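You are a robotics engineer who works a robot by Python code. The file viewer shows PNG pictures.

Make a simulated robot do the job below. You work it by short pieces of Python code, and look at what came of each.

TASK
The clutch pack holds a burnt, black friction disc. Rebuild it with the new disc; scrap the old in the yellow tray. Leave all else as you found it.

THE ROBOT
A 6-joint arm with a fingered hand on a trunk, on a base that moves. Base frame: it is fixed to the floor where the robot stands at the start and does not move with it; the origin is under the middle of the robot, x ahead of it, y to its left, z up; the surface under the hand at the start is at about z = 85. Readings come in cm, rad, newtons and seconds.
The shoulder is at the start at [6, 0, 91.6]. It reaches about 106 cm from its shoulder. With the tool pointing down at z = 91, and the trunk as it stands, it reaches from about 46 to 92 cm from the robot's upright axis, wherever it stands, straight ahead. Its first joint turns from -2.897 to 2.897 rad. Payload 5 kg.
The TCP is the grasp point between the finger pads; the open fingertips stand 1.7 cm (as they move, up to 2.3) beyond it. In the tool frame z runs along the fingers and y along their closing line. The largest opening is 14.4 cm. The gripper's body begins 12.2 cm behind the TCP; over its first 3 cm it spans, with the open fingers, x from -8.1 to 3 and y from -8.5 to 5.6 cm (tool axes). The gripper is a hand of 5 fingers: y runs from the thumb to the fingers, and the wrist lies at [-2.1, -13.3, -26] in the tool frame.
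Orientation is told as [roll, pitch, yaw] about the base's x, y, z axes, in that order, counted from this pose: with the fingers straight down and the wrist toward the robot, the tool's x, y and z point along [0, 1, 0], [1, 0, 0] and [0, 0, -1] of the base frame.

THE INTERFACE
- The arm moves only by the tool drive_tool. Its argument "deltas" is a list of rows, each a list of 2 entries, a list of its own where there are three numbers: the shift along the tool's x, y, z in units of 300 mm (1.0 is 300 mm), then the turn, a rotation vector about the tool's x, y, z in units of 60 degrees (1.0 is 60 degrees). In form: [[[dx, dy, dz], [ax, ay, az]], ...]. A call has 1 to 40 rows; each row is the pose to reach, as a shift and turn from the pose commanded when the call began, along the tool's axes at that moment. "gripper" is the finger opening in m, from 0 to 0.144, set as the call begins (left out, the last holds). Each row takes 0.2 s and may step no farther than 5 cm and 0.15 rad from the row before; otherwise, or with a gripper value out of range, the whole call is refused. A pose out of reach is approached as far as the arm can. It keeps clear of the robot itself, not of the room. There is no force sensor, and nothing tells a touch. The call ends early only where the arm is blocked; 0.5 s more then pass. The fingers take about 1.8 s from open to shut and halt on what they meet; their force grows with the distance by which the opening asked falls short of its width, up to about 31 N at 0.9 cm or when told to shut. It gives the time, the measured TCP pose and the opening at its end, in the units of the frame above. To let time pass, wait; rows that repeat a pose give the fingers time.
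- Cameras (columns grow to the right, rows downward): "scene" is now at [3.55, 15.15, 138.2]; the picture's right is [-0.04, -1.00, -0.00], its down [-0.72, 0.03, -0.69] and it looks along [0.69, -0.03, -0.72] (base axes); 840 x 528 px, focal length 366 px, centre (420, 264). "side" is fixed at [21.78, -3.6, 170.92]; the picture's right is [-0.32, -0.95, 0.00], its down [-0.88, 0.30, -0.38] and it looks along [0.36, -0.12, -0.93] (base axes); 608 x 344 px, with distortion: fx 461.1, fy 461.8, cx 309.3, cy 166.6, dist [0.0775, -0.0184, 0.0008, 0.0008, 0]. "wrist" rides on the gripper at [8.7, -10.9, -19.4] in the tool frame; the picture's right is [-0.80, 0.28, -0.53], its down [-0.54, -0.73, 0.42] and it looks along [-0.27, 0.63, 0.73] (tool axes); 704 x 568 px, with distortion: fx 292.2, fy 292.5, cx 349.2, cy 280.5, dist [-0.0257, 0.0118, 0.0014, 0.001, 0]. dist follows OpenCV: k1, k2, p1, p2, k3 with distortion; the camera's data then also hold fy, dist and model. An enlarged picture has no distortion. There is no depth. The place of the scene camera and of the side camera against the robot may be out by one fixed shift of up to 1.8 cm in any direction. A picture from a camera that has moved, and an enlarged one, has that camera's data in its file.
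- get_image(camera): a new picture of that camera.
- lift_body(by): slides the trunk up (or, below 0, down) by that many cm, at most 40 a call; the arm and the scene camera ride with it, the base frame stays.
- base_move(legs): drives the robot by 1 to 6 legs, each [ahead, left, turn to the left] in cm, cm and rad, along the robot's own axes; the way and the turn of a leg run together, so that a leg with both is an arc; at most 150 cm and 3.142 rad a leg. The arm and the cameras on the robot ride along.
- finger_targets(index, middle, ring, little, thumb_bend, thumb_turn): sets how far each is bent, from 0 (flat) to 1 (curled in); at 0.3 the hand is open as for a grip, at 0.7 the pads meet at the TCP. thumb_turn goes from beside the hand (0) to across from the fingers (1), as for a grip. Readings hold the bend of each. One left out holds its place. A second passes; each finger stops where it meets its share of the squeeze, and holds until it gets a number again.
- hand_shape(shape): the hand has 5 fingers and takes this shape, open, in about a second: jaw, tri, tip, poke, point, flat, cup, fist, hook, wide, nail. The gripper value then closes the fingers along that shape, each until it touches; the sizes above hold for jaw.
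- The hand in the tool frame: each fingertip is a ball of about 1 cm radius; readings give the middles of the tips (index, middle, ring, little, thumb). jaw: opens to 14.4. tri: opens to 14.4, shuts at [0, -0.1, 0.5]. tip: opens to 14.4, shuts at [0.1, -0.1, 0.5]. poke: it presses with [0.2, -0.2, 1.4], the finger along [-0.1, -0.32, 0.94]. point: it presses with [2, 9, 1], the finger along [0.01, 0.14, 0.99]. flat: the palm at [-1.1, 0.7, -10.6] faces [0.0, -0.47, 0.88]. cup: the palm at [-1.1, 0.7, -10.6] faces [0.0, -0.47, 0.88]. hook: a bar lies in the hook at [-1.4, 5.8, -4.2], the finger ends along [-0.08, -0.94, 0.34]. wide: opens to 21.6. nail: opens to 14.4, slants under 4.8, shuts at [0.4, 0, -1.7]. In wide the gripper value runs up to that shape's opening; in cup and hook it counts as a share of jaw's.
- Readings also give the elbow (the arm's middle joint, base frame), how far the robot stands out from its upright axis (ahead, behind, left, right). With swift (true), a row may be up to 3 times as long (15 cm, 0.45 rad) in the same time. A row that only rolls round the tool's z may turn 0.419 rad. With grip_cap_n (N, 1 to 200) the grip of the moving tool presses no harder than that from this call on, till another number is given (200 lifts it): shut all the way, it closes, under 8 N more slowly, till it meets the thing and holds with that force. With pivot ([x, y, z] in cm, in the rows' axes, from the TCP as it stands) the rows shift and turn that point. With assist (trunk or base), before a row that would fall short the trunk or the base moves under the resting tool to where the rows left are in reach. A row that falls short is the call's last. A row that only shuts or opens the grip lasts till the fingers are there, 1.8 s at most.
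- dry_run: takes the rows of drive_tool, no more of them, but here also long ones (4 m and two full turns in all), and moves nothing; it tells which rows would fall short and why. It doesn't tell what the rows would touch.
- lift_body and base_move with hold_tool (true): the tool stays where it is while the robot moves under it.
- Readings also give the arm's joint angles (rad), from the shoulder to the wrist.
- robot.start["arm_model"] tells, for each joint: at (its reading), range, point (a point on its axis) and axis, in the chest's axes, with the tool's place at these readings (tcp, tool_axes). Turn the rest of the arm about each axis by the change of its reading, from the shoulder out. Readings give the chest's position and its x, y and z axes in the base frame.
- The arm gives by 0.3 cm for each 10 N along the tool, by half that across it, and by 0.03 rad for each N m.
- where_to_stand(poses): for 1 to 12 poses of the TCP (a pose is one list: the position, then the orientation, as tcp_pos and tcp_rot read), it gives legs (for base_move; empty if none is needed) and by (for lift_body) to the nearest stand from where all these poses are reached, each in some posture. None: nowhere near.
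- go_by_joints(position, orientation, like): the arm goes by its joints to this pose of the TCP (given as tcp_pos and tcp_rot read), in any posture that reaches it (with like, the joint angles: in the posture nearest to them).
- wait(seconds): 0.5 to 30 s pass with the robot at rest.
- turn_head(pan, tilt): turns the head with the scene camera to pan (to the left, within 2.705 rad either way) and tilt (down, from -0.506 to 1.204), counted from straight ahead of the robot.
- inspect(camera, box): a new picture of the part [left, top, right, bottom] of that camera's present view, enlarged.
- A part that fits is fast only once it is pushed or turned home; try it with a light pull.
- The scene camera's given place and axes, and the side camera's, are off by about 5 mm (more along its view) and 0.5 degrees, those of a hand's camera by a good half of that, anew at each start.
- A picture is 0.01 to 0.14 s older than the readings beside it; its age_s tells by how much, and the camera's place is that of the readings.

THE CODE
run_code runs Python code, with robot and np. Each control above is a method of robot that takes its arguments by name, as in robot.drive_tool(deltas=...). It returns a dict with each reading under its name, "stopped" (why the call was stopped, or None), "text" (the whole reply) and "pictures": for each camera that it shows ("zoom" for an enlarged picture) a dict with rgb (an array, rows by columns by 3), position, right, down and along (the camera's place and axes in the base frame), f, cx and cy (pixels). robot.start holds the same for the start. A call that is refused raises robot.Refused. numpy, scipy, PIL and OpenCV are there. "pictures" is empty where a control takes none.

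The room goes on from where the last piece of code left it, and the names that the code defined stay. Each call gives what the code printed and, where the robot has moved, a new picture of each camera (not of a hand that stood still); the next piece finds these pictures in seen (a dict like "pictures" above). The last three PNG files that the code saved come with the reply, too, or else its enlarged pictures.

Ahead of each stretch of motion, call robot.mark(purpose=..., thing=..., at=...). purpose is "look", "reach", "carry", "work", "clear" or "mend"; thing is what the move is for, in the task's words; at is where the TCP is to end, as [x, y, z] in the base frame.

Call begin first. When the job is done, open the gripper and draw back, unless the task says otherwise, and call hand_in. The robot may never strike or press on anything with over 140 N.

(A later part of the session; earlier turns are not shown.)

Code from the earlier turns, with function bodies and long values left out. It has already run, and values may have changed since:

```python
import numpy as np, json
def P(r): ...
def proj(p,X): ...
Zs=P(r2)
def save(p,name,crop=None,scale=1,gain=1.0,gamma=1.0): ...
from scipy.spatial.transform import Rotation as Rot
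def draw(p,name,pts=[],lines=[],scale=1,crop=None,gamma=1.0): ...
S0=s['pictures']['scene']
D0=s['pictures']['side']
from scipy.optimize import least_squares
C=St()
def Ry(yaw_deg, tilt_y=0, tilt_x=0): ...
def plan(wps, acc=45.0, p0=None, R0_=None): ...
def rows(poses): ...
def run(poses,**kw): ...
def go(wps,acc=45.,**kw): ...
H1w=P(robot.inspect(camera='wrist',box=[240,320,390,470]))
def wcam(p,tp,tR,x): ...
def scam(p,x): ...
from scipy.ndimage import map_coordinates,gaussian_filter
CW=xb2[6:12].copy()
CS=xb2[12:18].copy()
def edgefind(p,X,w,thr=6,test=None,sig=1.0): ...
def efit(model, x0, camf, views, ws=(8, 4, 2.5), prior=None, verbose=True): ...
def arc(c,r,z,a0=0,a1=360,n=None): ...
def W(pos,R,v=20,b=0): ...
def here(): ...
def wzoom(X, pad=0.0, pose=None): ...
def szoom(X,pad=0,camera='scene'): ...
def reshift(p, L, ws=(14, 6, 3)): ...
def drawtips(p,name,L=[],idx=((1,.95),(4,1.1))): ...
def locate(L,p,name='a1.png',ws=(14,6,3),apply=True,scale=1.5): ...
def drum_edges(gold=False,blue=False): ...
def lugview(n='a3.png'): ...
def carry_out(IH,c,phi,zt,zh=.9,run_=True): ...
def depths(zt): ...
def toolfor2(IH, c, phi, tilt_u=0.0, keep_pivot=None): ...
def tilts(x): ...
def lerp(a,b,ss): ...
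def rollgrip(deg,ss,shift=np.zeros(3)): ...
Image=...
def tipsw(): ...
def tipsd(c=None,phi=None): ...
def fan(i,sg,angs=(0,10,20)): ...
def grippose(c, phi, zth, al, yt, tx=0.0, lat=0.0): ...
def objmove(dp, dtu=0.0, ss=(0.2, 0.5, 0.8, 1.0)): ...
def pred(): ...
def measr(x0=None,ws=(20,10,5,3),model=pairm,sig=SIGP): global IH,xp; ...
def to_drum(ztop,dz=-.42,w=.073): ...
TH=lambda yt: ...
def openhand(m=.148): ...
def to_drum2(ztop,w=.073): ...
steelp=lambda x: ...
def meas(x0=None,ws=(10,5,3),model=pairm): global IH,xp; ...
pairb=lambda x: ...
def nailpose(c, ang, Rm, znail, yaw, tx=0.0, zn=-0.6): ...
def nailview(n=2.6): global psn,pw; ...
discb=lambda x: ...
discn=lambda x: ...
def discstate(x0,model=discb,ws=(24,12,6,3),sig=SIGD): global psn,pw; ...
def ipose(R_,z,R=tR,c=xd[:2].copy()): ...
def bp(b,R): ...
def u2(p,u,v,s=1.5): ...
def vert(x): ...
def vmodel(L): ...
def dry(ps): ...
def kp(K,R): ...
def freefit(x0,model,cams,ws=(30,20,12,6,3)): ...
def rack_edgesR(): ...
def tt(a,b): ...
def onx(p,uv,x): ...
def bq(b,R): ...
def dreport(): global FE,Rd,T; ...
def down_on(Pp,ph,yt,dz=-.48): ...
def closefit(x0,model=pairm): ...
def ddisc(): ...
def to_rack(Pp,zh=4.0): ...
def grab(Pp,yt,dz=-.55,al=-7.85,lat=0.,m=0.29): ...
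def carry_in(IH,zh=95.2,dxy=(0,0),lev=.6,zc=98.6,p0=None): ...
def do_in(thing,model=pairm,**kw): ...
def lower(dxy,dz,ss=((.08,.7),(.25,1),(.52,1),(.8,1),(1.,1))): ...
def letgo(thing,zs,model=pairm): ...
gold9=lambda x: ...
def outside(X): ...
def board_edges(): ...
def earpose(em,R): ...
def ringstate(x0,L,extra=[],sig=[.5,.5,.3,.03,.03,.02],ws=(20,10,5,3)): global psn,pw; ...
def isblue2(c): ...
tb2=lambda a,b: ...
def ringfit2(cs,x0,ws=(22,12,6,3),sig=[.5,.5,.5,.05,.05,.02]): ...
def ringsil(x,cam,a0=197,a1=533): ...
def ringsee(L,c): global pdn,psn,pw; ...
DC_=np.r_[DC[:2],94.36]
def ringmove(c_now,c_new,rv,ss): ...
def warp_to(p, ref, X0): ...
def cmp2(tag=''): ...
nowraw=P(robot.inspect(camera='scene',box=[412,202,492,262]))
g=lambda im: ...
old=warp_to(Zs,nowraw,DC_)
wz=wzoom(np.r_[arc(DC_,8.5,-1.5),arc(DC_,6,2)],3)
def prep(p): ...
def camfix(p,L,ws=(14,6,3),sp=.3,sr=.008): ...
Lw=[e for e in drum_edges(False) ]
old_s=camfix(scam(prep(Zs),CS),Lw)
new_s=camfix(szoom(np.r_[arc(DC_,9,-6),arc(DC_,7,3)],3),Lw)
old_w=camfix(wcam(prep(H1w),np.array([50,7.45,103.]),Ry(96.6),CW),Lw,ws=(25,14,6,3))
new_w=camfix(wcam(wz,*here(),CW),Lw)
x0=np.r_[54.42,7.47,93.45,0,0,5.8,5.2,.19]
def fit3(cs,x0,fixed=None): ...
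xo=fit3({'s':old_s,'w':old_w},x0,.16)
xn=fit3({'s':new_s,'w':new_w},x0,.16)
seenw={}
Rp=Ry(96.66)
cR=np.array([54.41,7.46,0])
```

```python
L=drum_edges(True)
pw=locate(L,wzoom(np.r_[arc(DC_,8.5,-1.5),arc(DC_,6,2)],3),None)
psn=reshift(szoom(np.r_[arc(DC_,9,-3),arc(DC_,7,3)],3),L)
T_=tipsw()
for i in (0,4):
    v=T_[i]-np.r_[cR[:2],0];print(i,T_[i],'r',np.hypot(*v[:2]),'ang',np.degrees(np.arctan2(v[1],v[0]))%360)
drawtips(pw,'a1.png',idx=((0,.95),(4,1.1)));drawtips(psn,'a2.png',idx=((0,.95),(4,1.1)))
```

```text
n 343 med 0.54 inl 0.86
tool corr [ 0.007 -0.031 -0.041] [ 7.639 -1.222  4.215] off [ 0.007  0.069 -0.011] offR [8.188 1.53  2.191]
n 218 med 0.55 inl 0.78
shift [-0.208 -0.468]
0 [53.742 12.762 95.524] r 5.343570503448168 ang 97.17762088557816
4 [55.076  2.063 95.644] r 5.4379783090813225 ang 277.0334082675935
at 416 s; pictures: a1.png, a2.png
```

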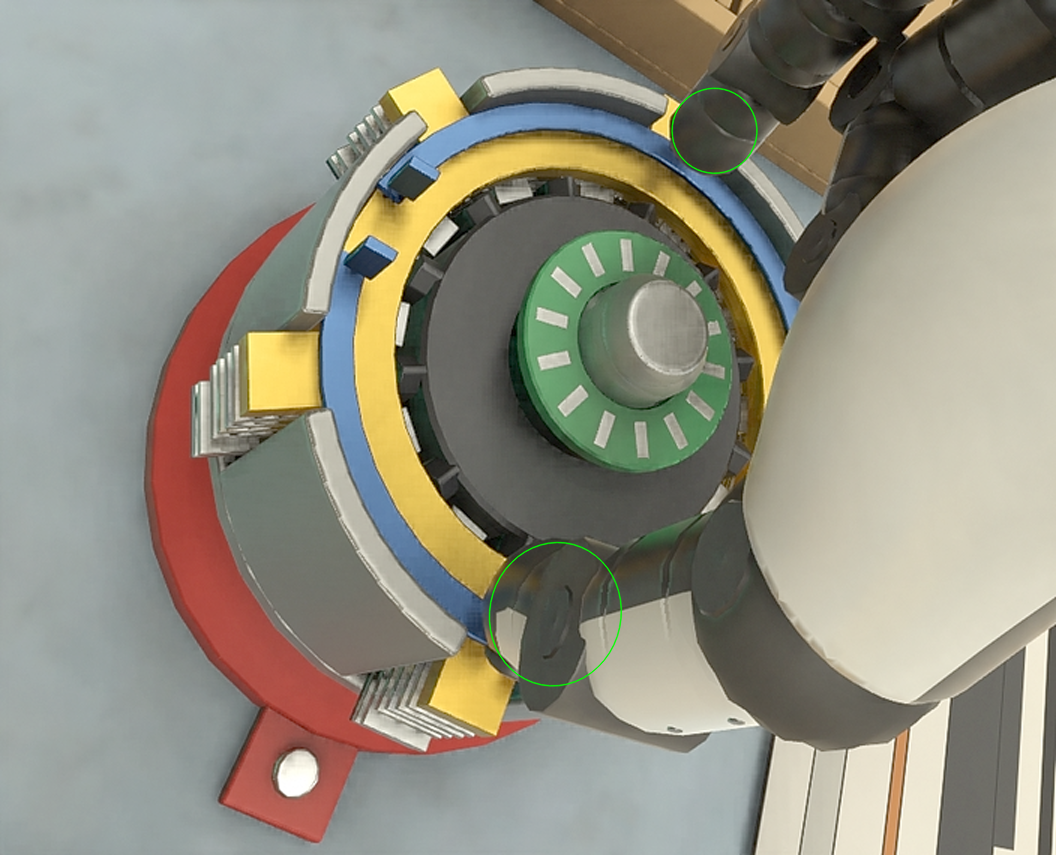

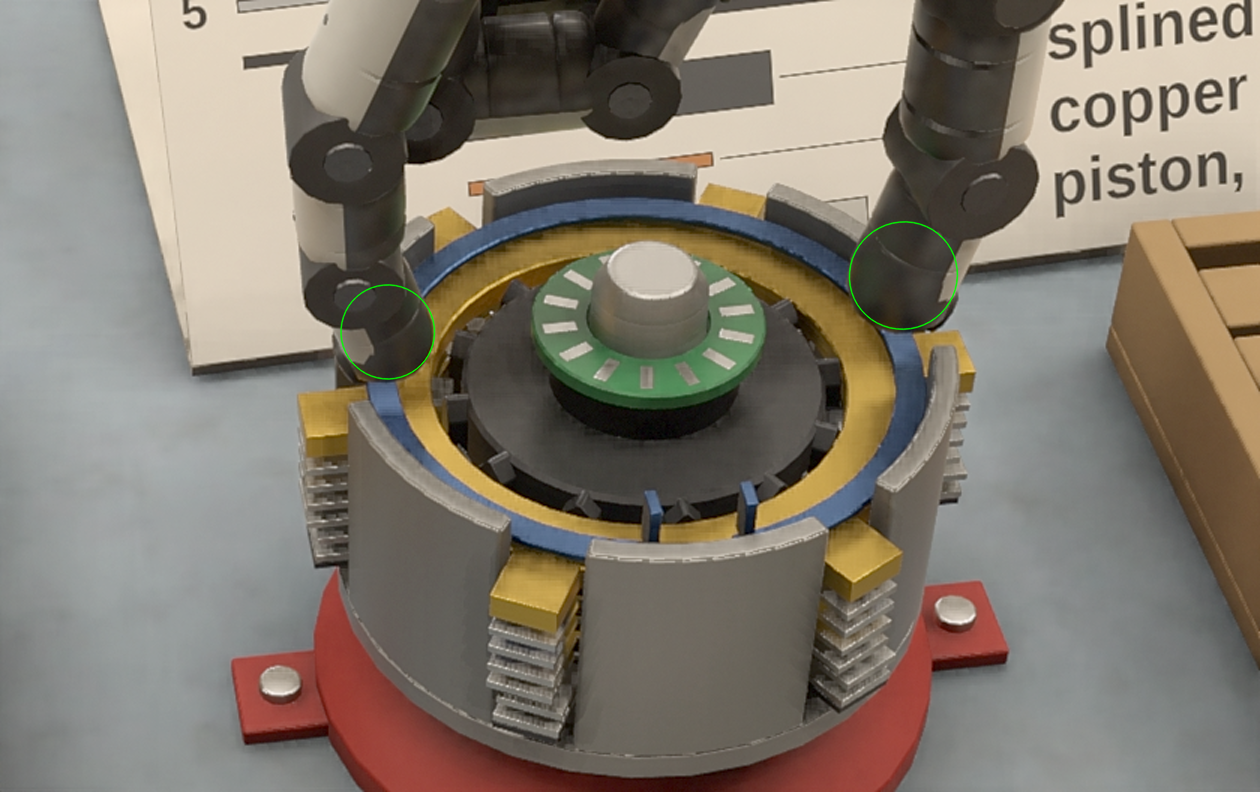

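```python
pH=C.p.copy()
robot.mark(purpose='work',thing='snap ring',at=[54.40,7.52,94.6])
run([(pH+np.array([-.01,.08,0])*t+[0,0,-1.55*s],C.R) for s,t in((.08,.6),(.25,1),(.45,1),(.65,1),(.85,1),(1,1))],gripper=0.0828)
T_=tipsw()
a=P(robot.inspect(camera='scene',box=[412,202,492,262]))
Image.fromarray(np.r_[g(nowraw['rgb']),g(a['rgb'])]).resize((1260,1584),Image.BICUBIC).save('a1.png')
```

```text
t 418.0 stopped None cmd [54.4   7.44 94.52] read [54.34, 7.6, 95.39] dpos [-0.06  0.16  0.87] drot(mrad) [-13.56   -4.596  -1.014] w 8.37
  tips [[0.02, 5.15, 0.52], [-1.25, -0.6, -6.61], [-3.64, -1.01, -7.88], [-5.26, -1.31, -8.75], [-0.11, -5.27, 0.37]] bend [0.46, 0.93, 0.95, 0.96, 0.47, 1.0] q [0.096, 0.206, 0.0, 1.552, 0.021, 1.869, -2.449] chest [0.11, 0.07, 91.62]
at 418 s; pictures: scene, wrist, side, a1.png
```

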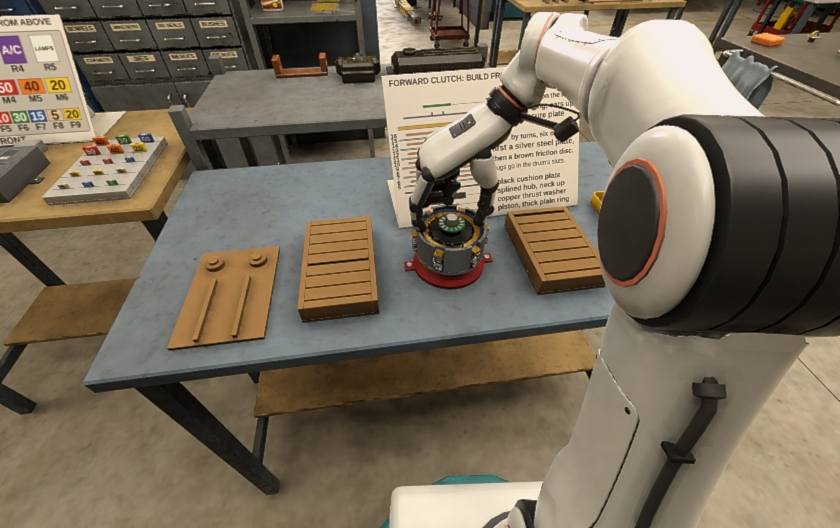

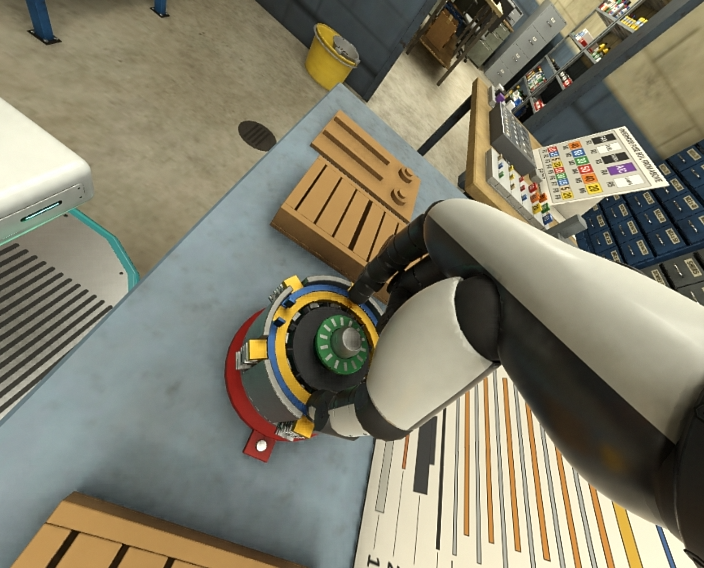

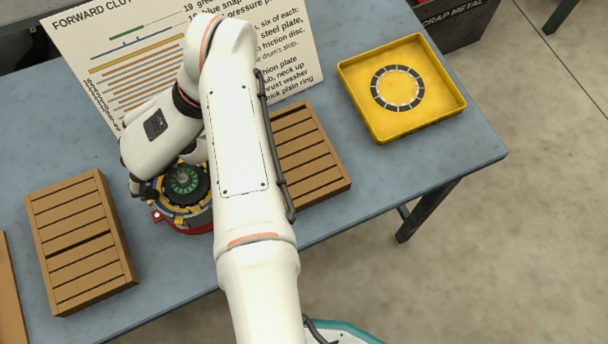

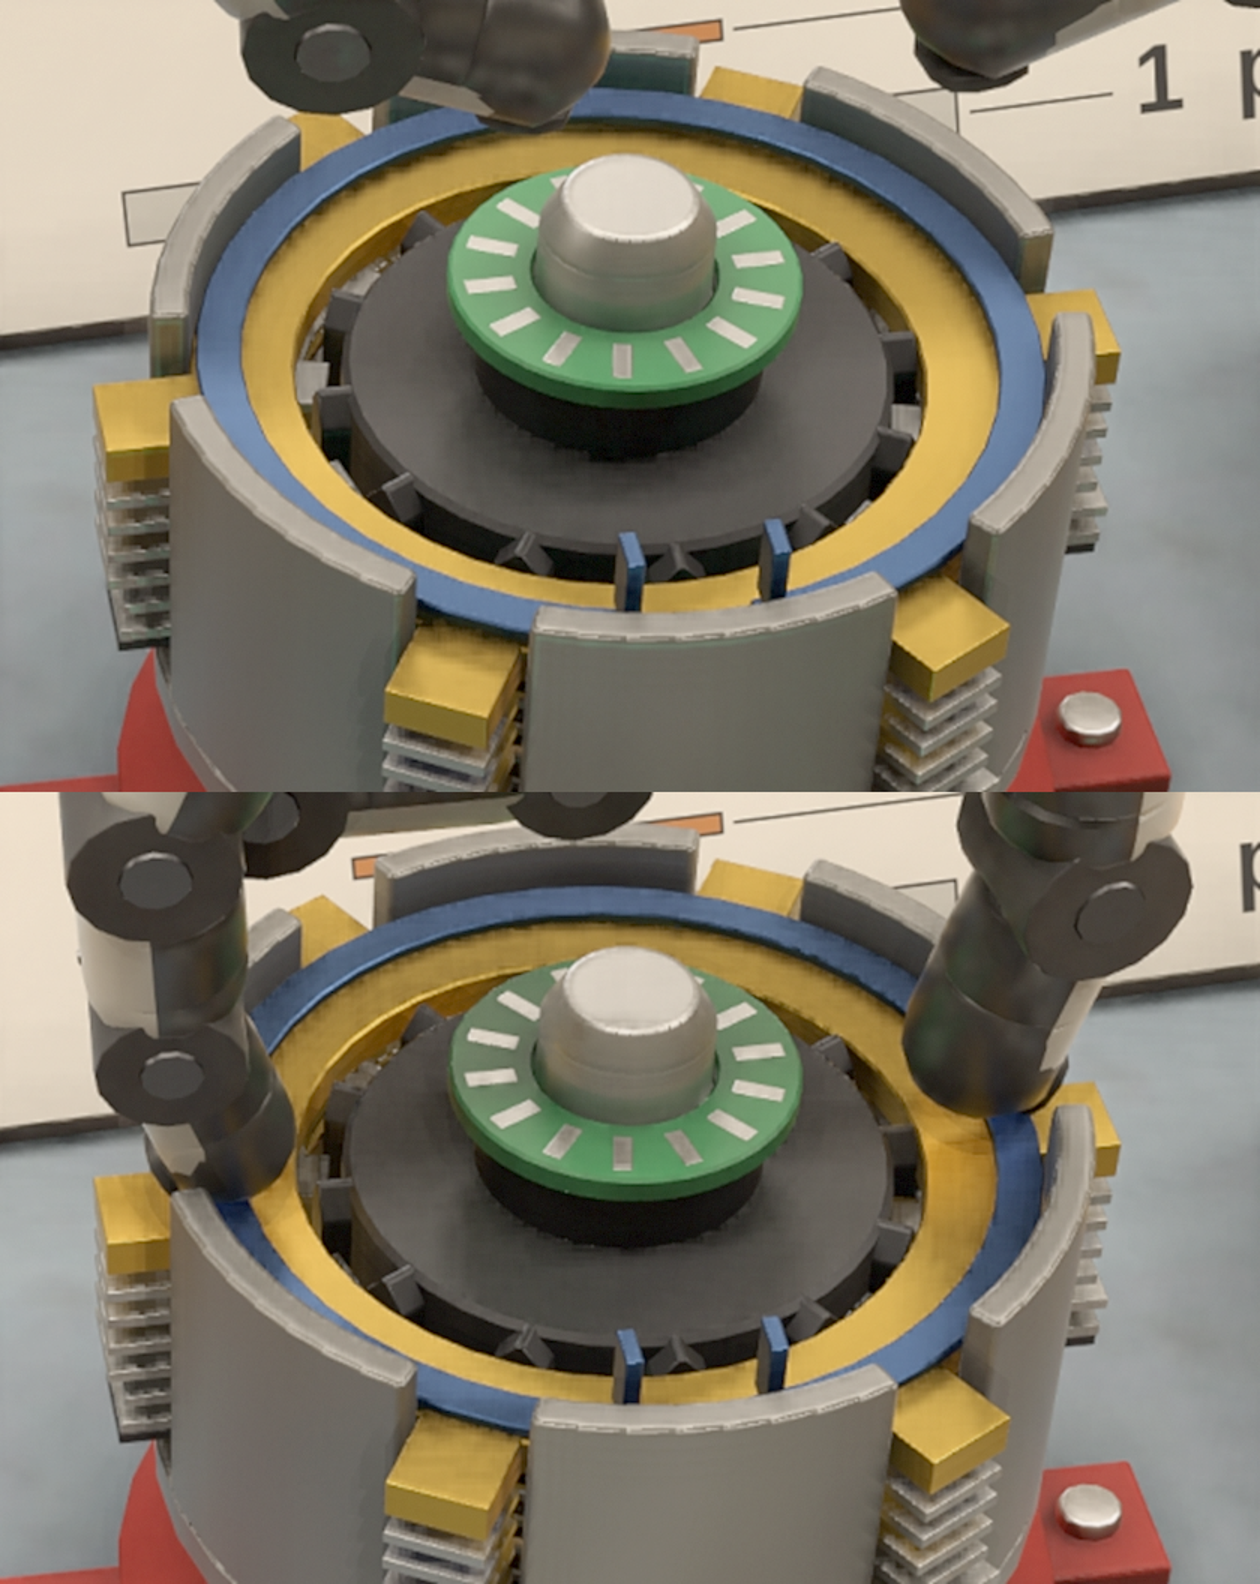

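```python
robot.mark(purpose='clear',thing='snap ring',at=[51.5,7.3,102.5])
p0=C.p.copy()
go([(p0+[0,0,4],C.R,10,1.5),(p0+[-3,0,8],C.R,15,0)])
b=P(robot.inspect(camera='scene',box=[412,202,492,262]))
Image.fromarray(np.r_[g(old),g(b['rgb'])]).resize((1260,1584),Image.BICUBIC).save('a1.png')
C.off=np.array([0.0,0.1,0.03]);C.offR=np.eye(3)
new_s=camfix(szoom(np.r_[arc(DC_,9,-6),arc(DC_,7,3)],3),Lw)
wz=wzoom(np.r_[arc(DC_,8.5,-1.5),arc(DC_,6,2)],3)
new_w=camfix(wcam(wz,*here(),CW),Lw)
xn=fit3({'s':new_s,'w':new_w},x0);xn=fit3({'s':new_s,'w':new_w},x0,.16)
save(new_w,'a2.png',gamma=.65,scale=1.5)
```

```text
t 419.8 stopped None cmd [ 51.4    7.44 102.52] read [51.53, 7.52, 102.57] dpos [0.13 0.08 0.05] drot(mrad) [-3.859 -1.453 -2.033] w 8.18
  tips [[0.0, 5.02, 0.56], [-1.25, -0.6, -6.61], [-3.58, -1.02, -7.74], [-5.13, -1.16, -8.84], [-0.01, -5.28, 0.39]] bend [0.47, 0.93, 0.95, 0.96, 0.48, 1.0] q [0.11, 0.124, 0.0, 1.48, -0.07, 2.068, -2.471] chest [0.16, 0.06, 91.61]
n 209 med 0.39 inl 0.99
cam [-0.084  0.059 -0.357] [-3.883 -3.909  3.507]
n 214 med 0.28 inl 0.92
cam [ 0.212 -0.041  0.088] [ 1.722  0.265 -1.92 ]
n 483 med 0.2 [54.417  7.462 93.528] [-0.112 -0.089] [5.803 5.203 0.181] top 93.70893140752644
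n 488 med 0.23 [54.416  7.462 93.541] [-0.088 -0.068] [5.808 5.2   0.16 ] top 93.70113630984393
at 420 s; pictures: scene, wrist, side, a1.png, a2.png
```

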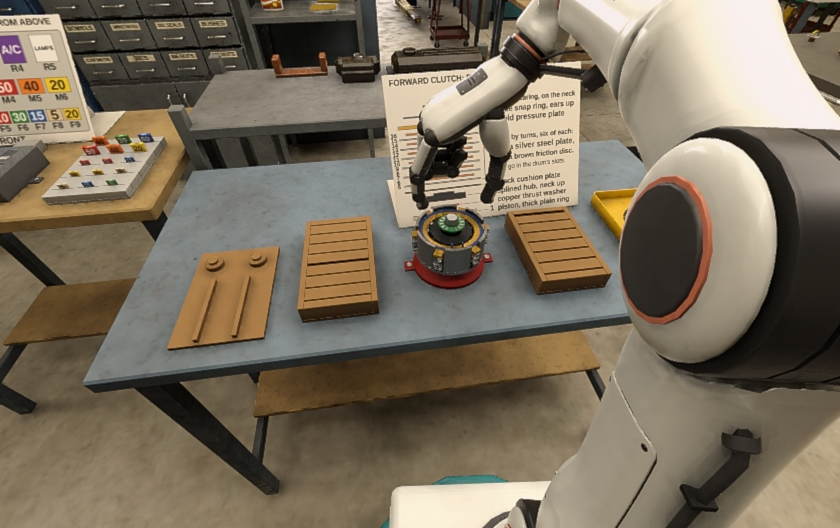

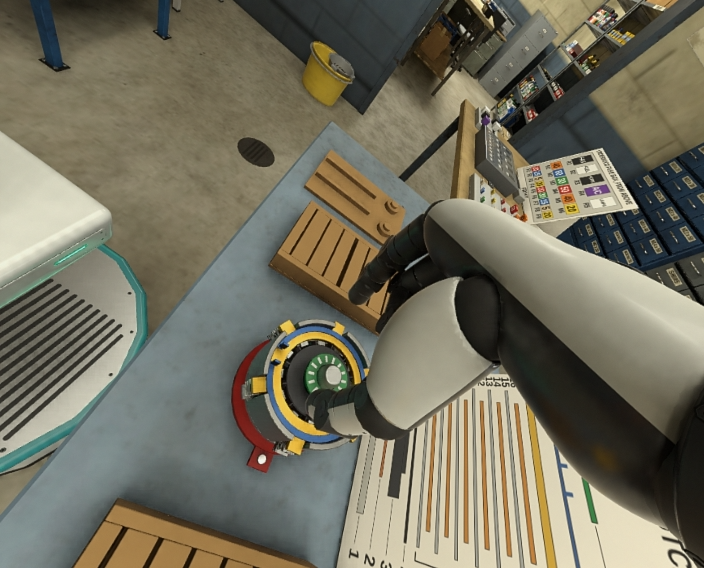

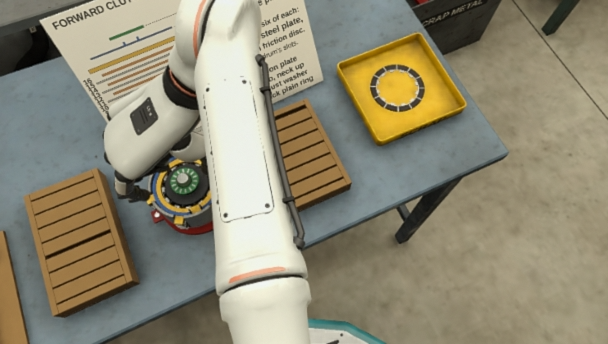

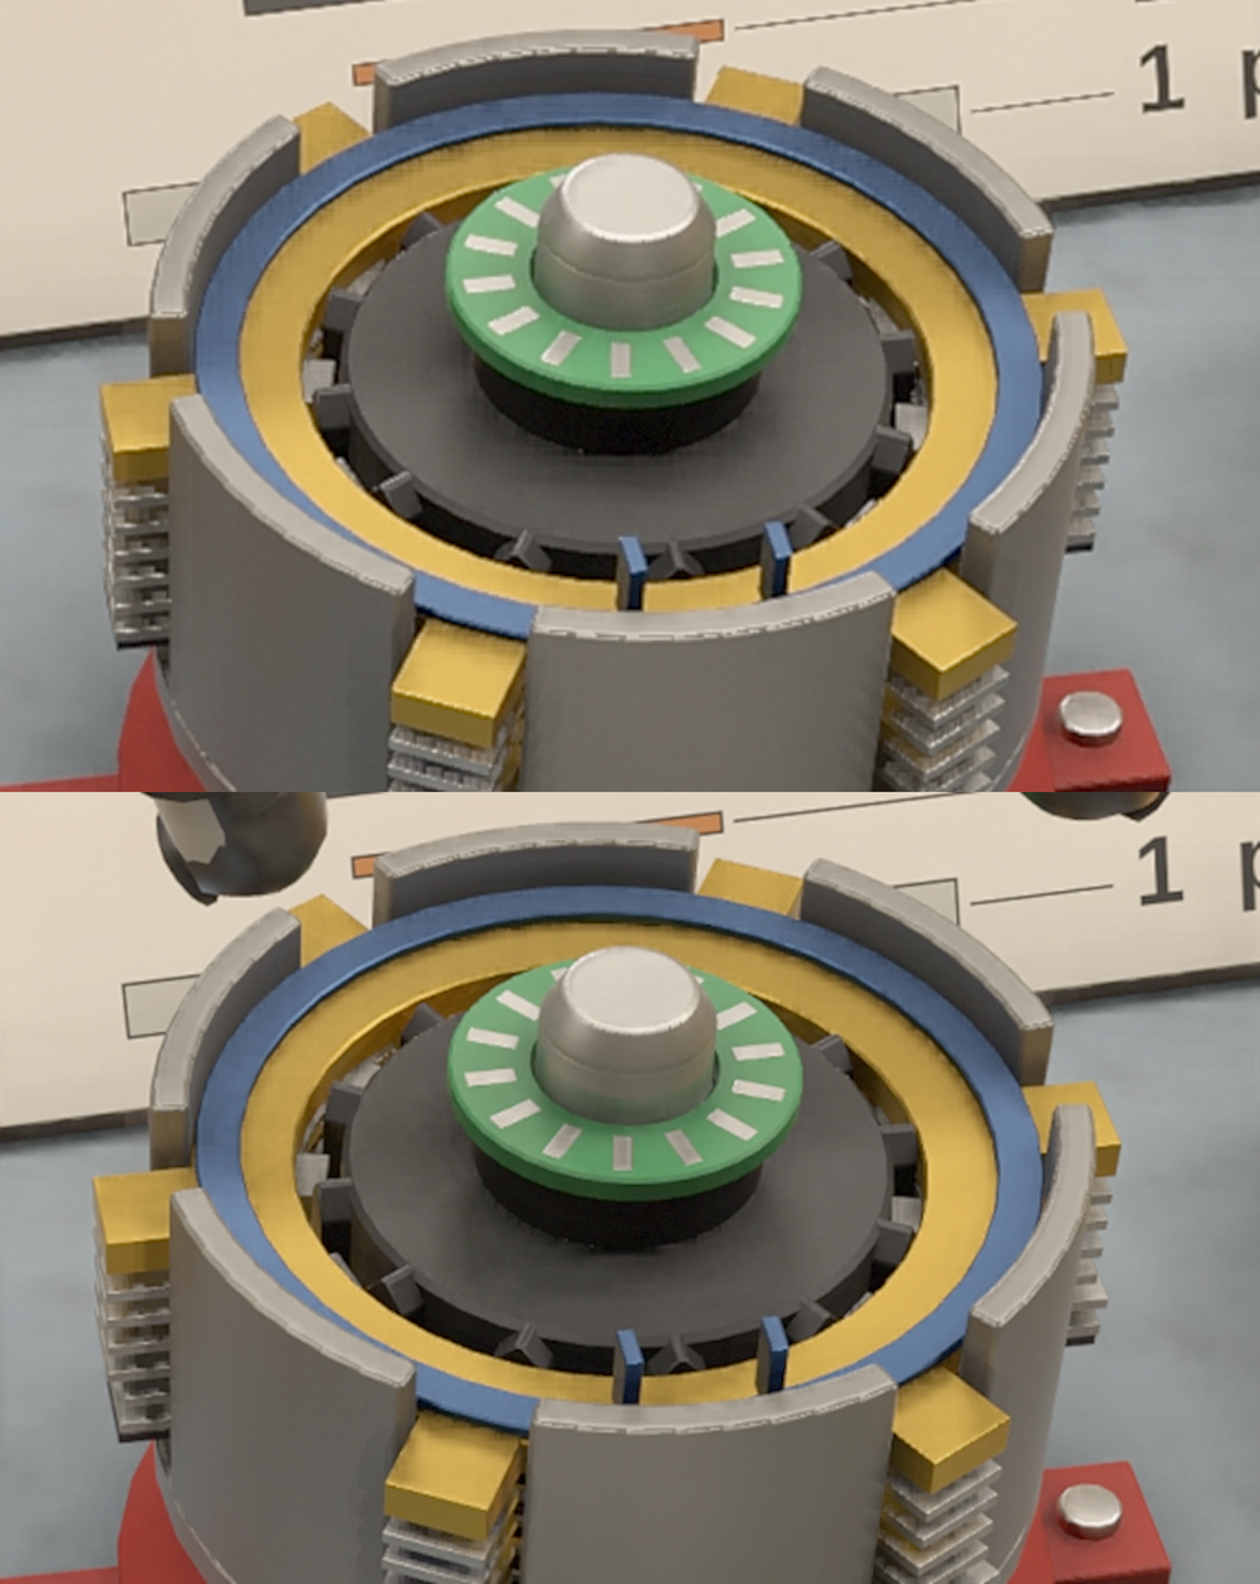

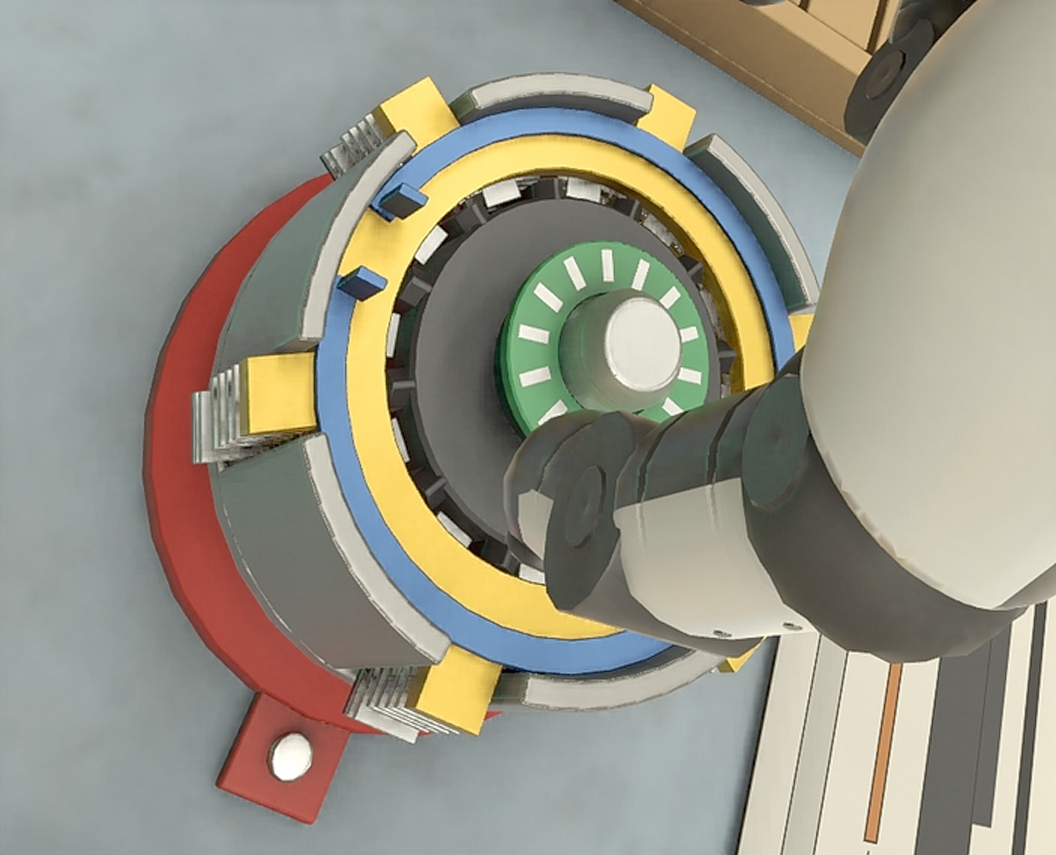

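```python
tgt=np.array([44.,2.,112.])
ps=plan([(tgt,C.R,18,0)],acc=35)
dr=robot.dry_run(deltas=rows(ps));print(dr['text'])
```

```text
every row is in reach
fingertips at the last pose, as now bent (base frame): [[43.3, 7.2, 111.5], [45.1, 1.7, 118.8], [47.6, 1.6, 119.9], [49.1, 1.5, 120.9], [44.5, -3.1, 111.7]]
at 420 s; pictures: scene, wrist, side
```

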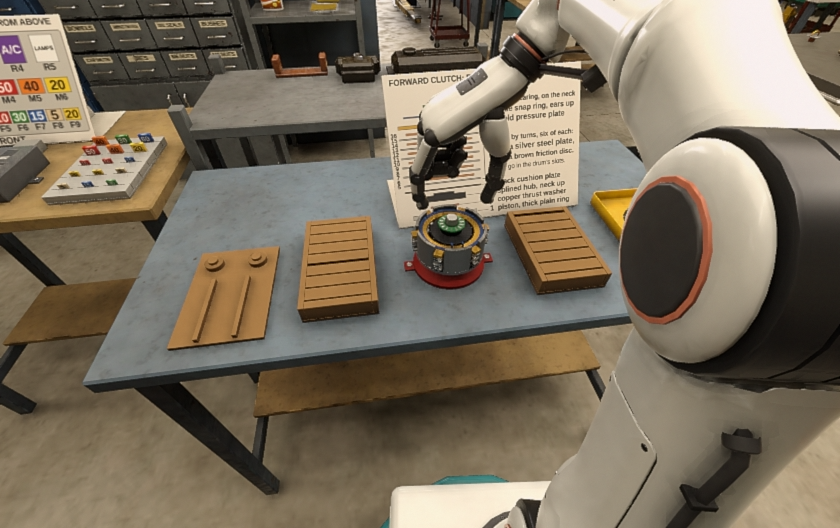

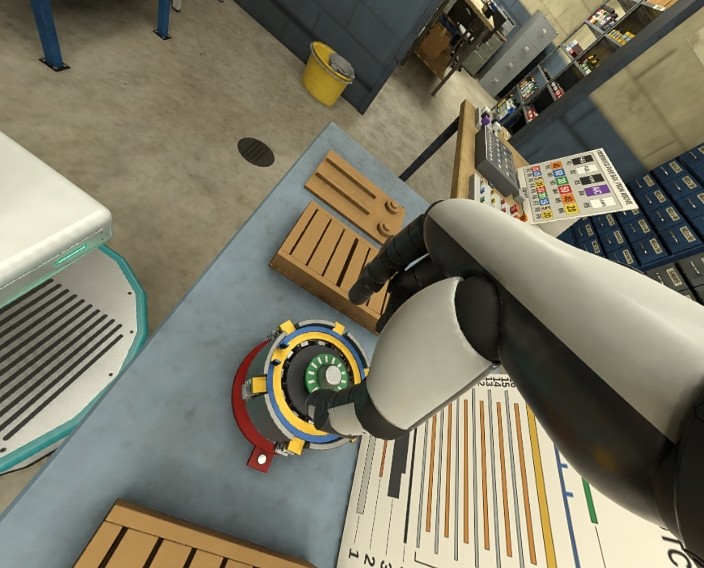

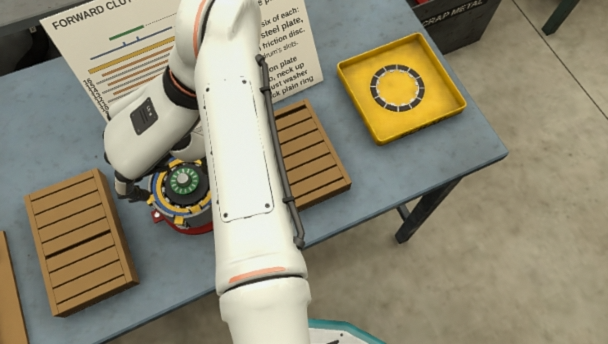

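```python
robot.mark(purpose='clear',thing='clutch pack',at=[float(v) for v in tgt])
run(ps,gripper=0.144)
a=P(robot.inspect(camera='scene',box=[395,195,510,295]));save(a,'a1.png',gamma=.7,scale=1.5)
sN=P(robot.get_image(camera='scene'));dN=P(robot.get_image(camera='side'))
Image.fromarray(np.r_[np.array(S0['rgb']),np.array(sN['rgb'])].astype(np.uint8)).save('a2.png')
Image.fromarray(np.r_[np.array(D0['rgb']),np.array(dN['rgb'])].astype(np.uint8)).resize((912,1032),Image.BICUBIC).save('a3.png')
```

```text
t 421.7 stopped None cmd [ 44.   2. 112.] read [43.99, 1.93, 112.19] dpos [-0.01 -0.07  0.19] drot(mrad) [-1.642 -3.21  -2.032] w 13.83
  tips [[0.01, 8.11, 0.36], [-1.25, -0.6, -6.61], [-3.58, -1.02, -7.74], [-5.13, -1.16, -8.84], [0.03, -8.33, 0.33]] bend [0.3, 0.93, 0.95, 0.96, 0.33, 0.98] q [0.26, -0.019, 0.0, 1.412, -0.354, 2.515, -2.763] chest [0.13, 0.05, 91.61]
at 422 s; pictures: scene, wrist, side, a1.png, a2.png, a3.png
```

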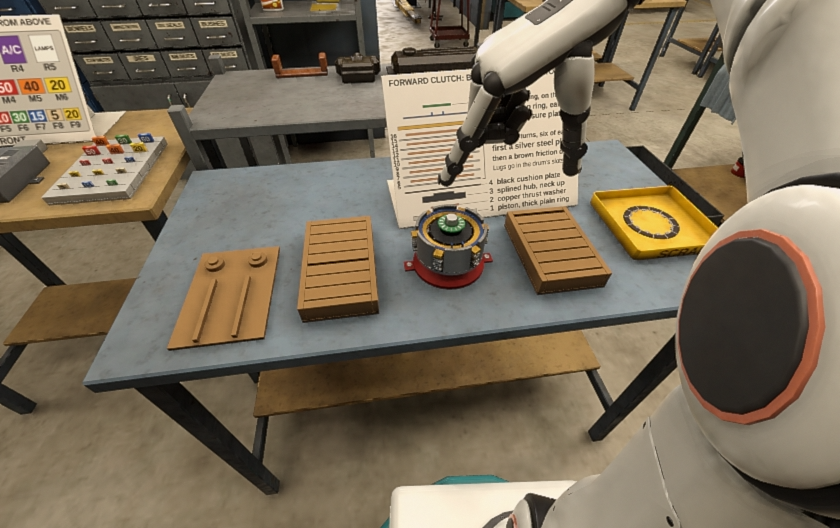

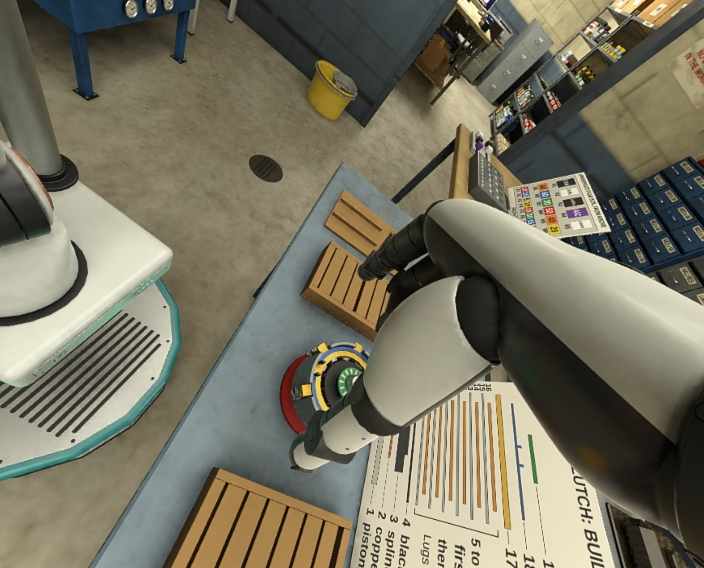

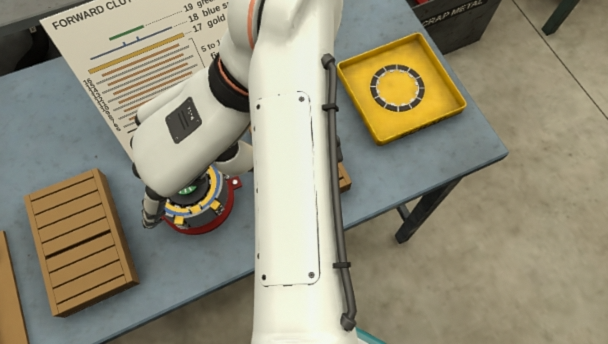

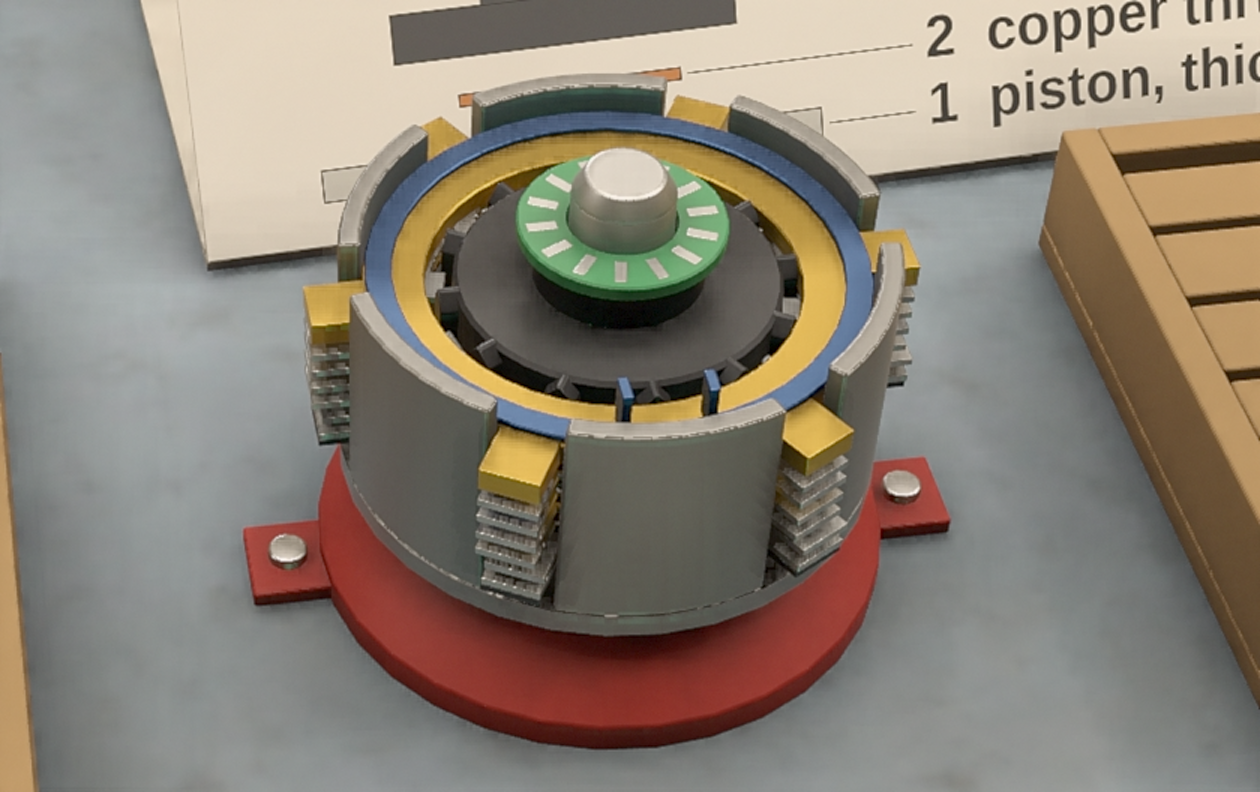

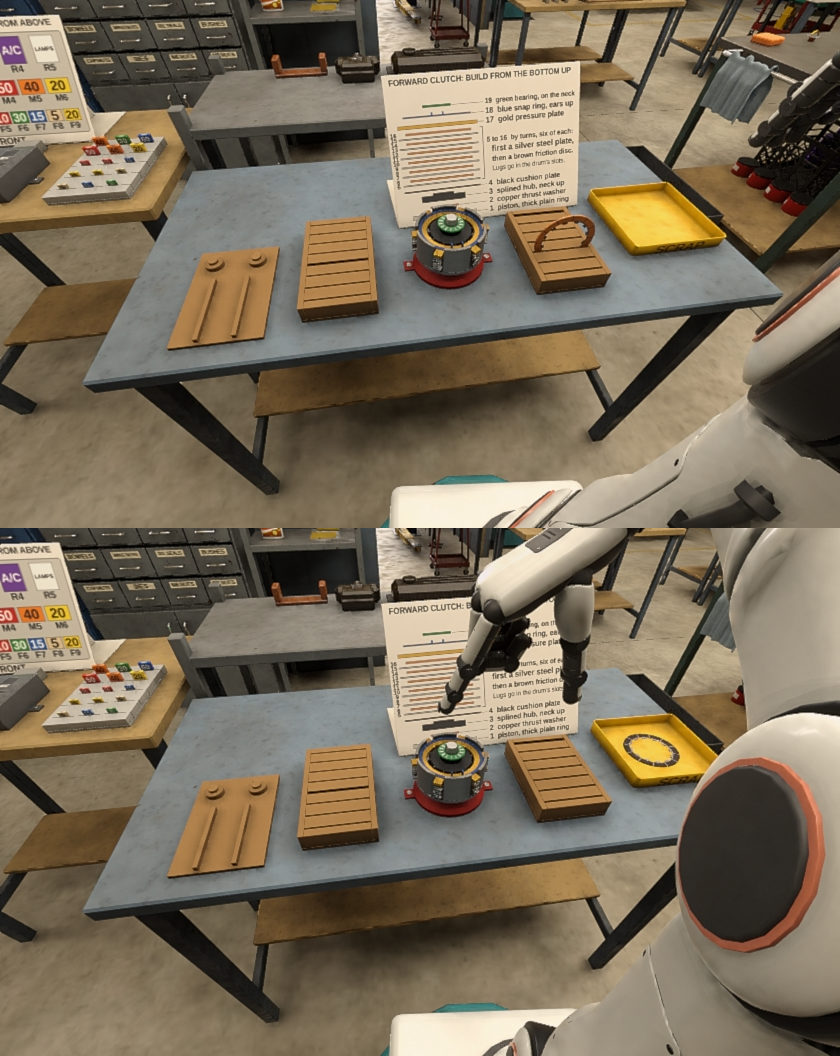

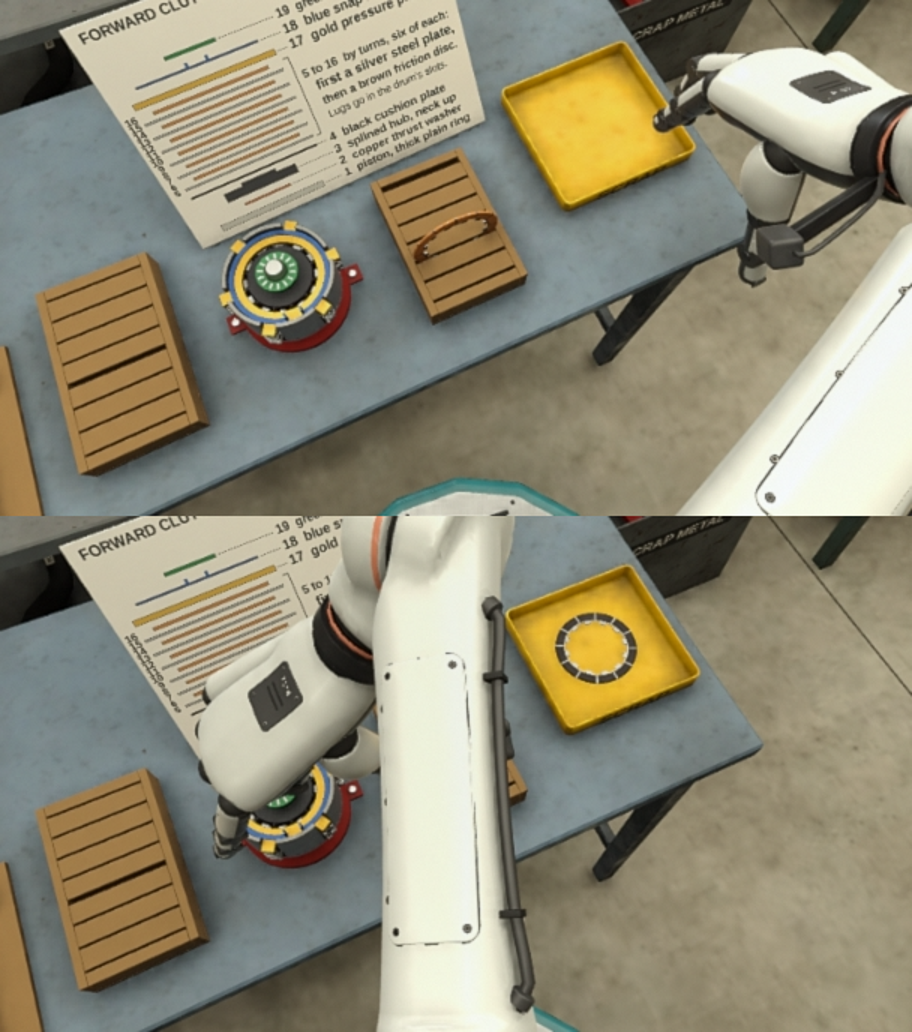

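Request:
hand_in()

```text
Handed in.
```

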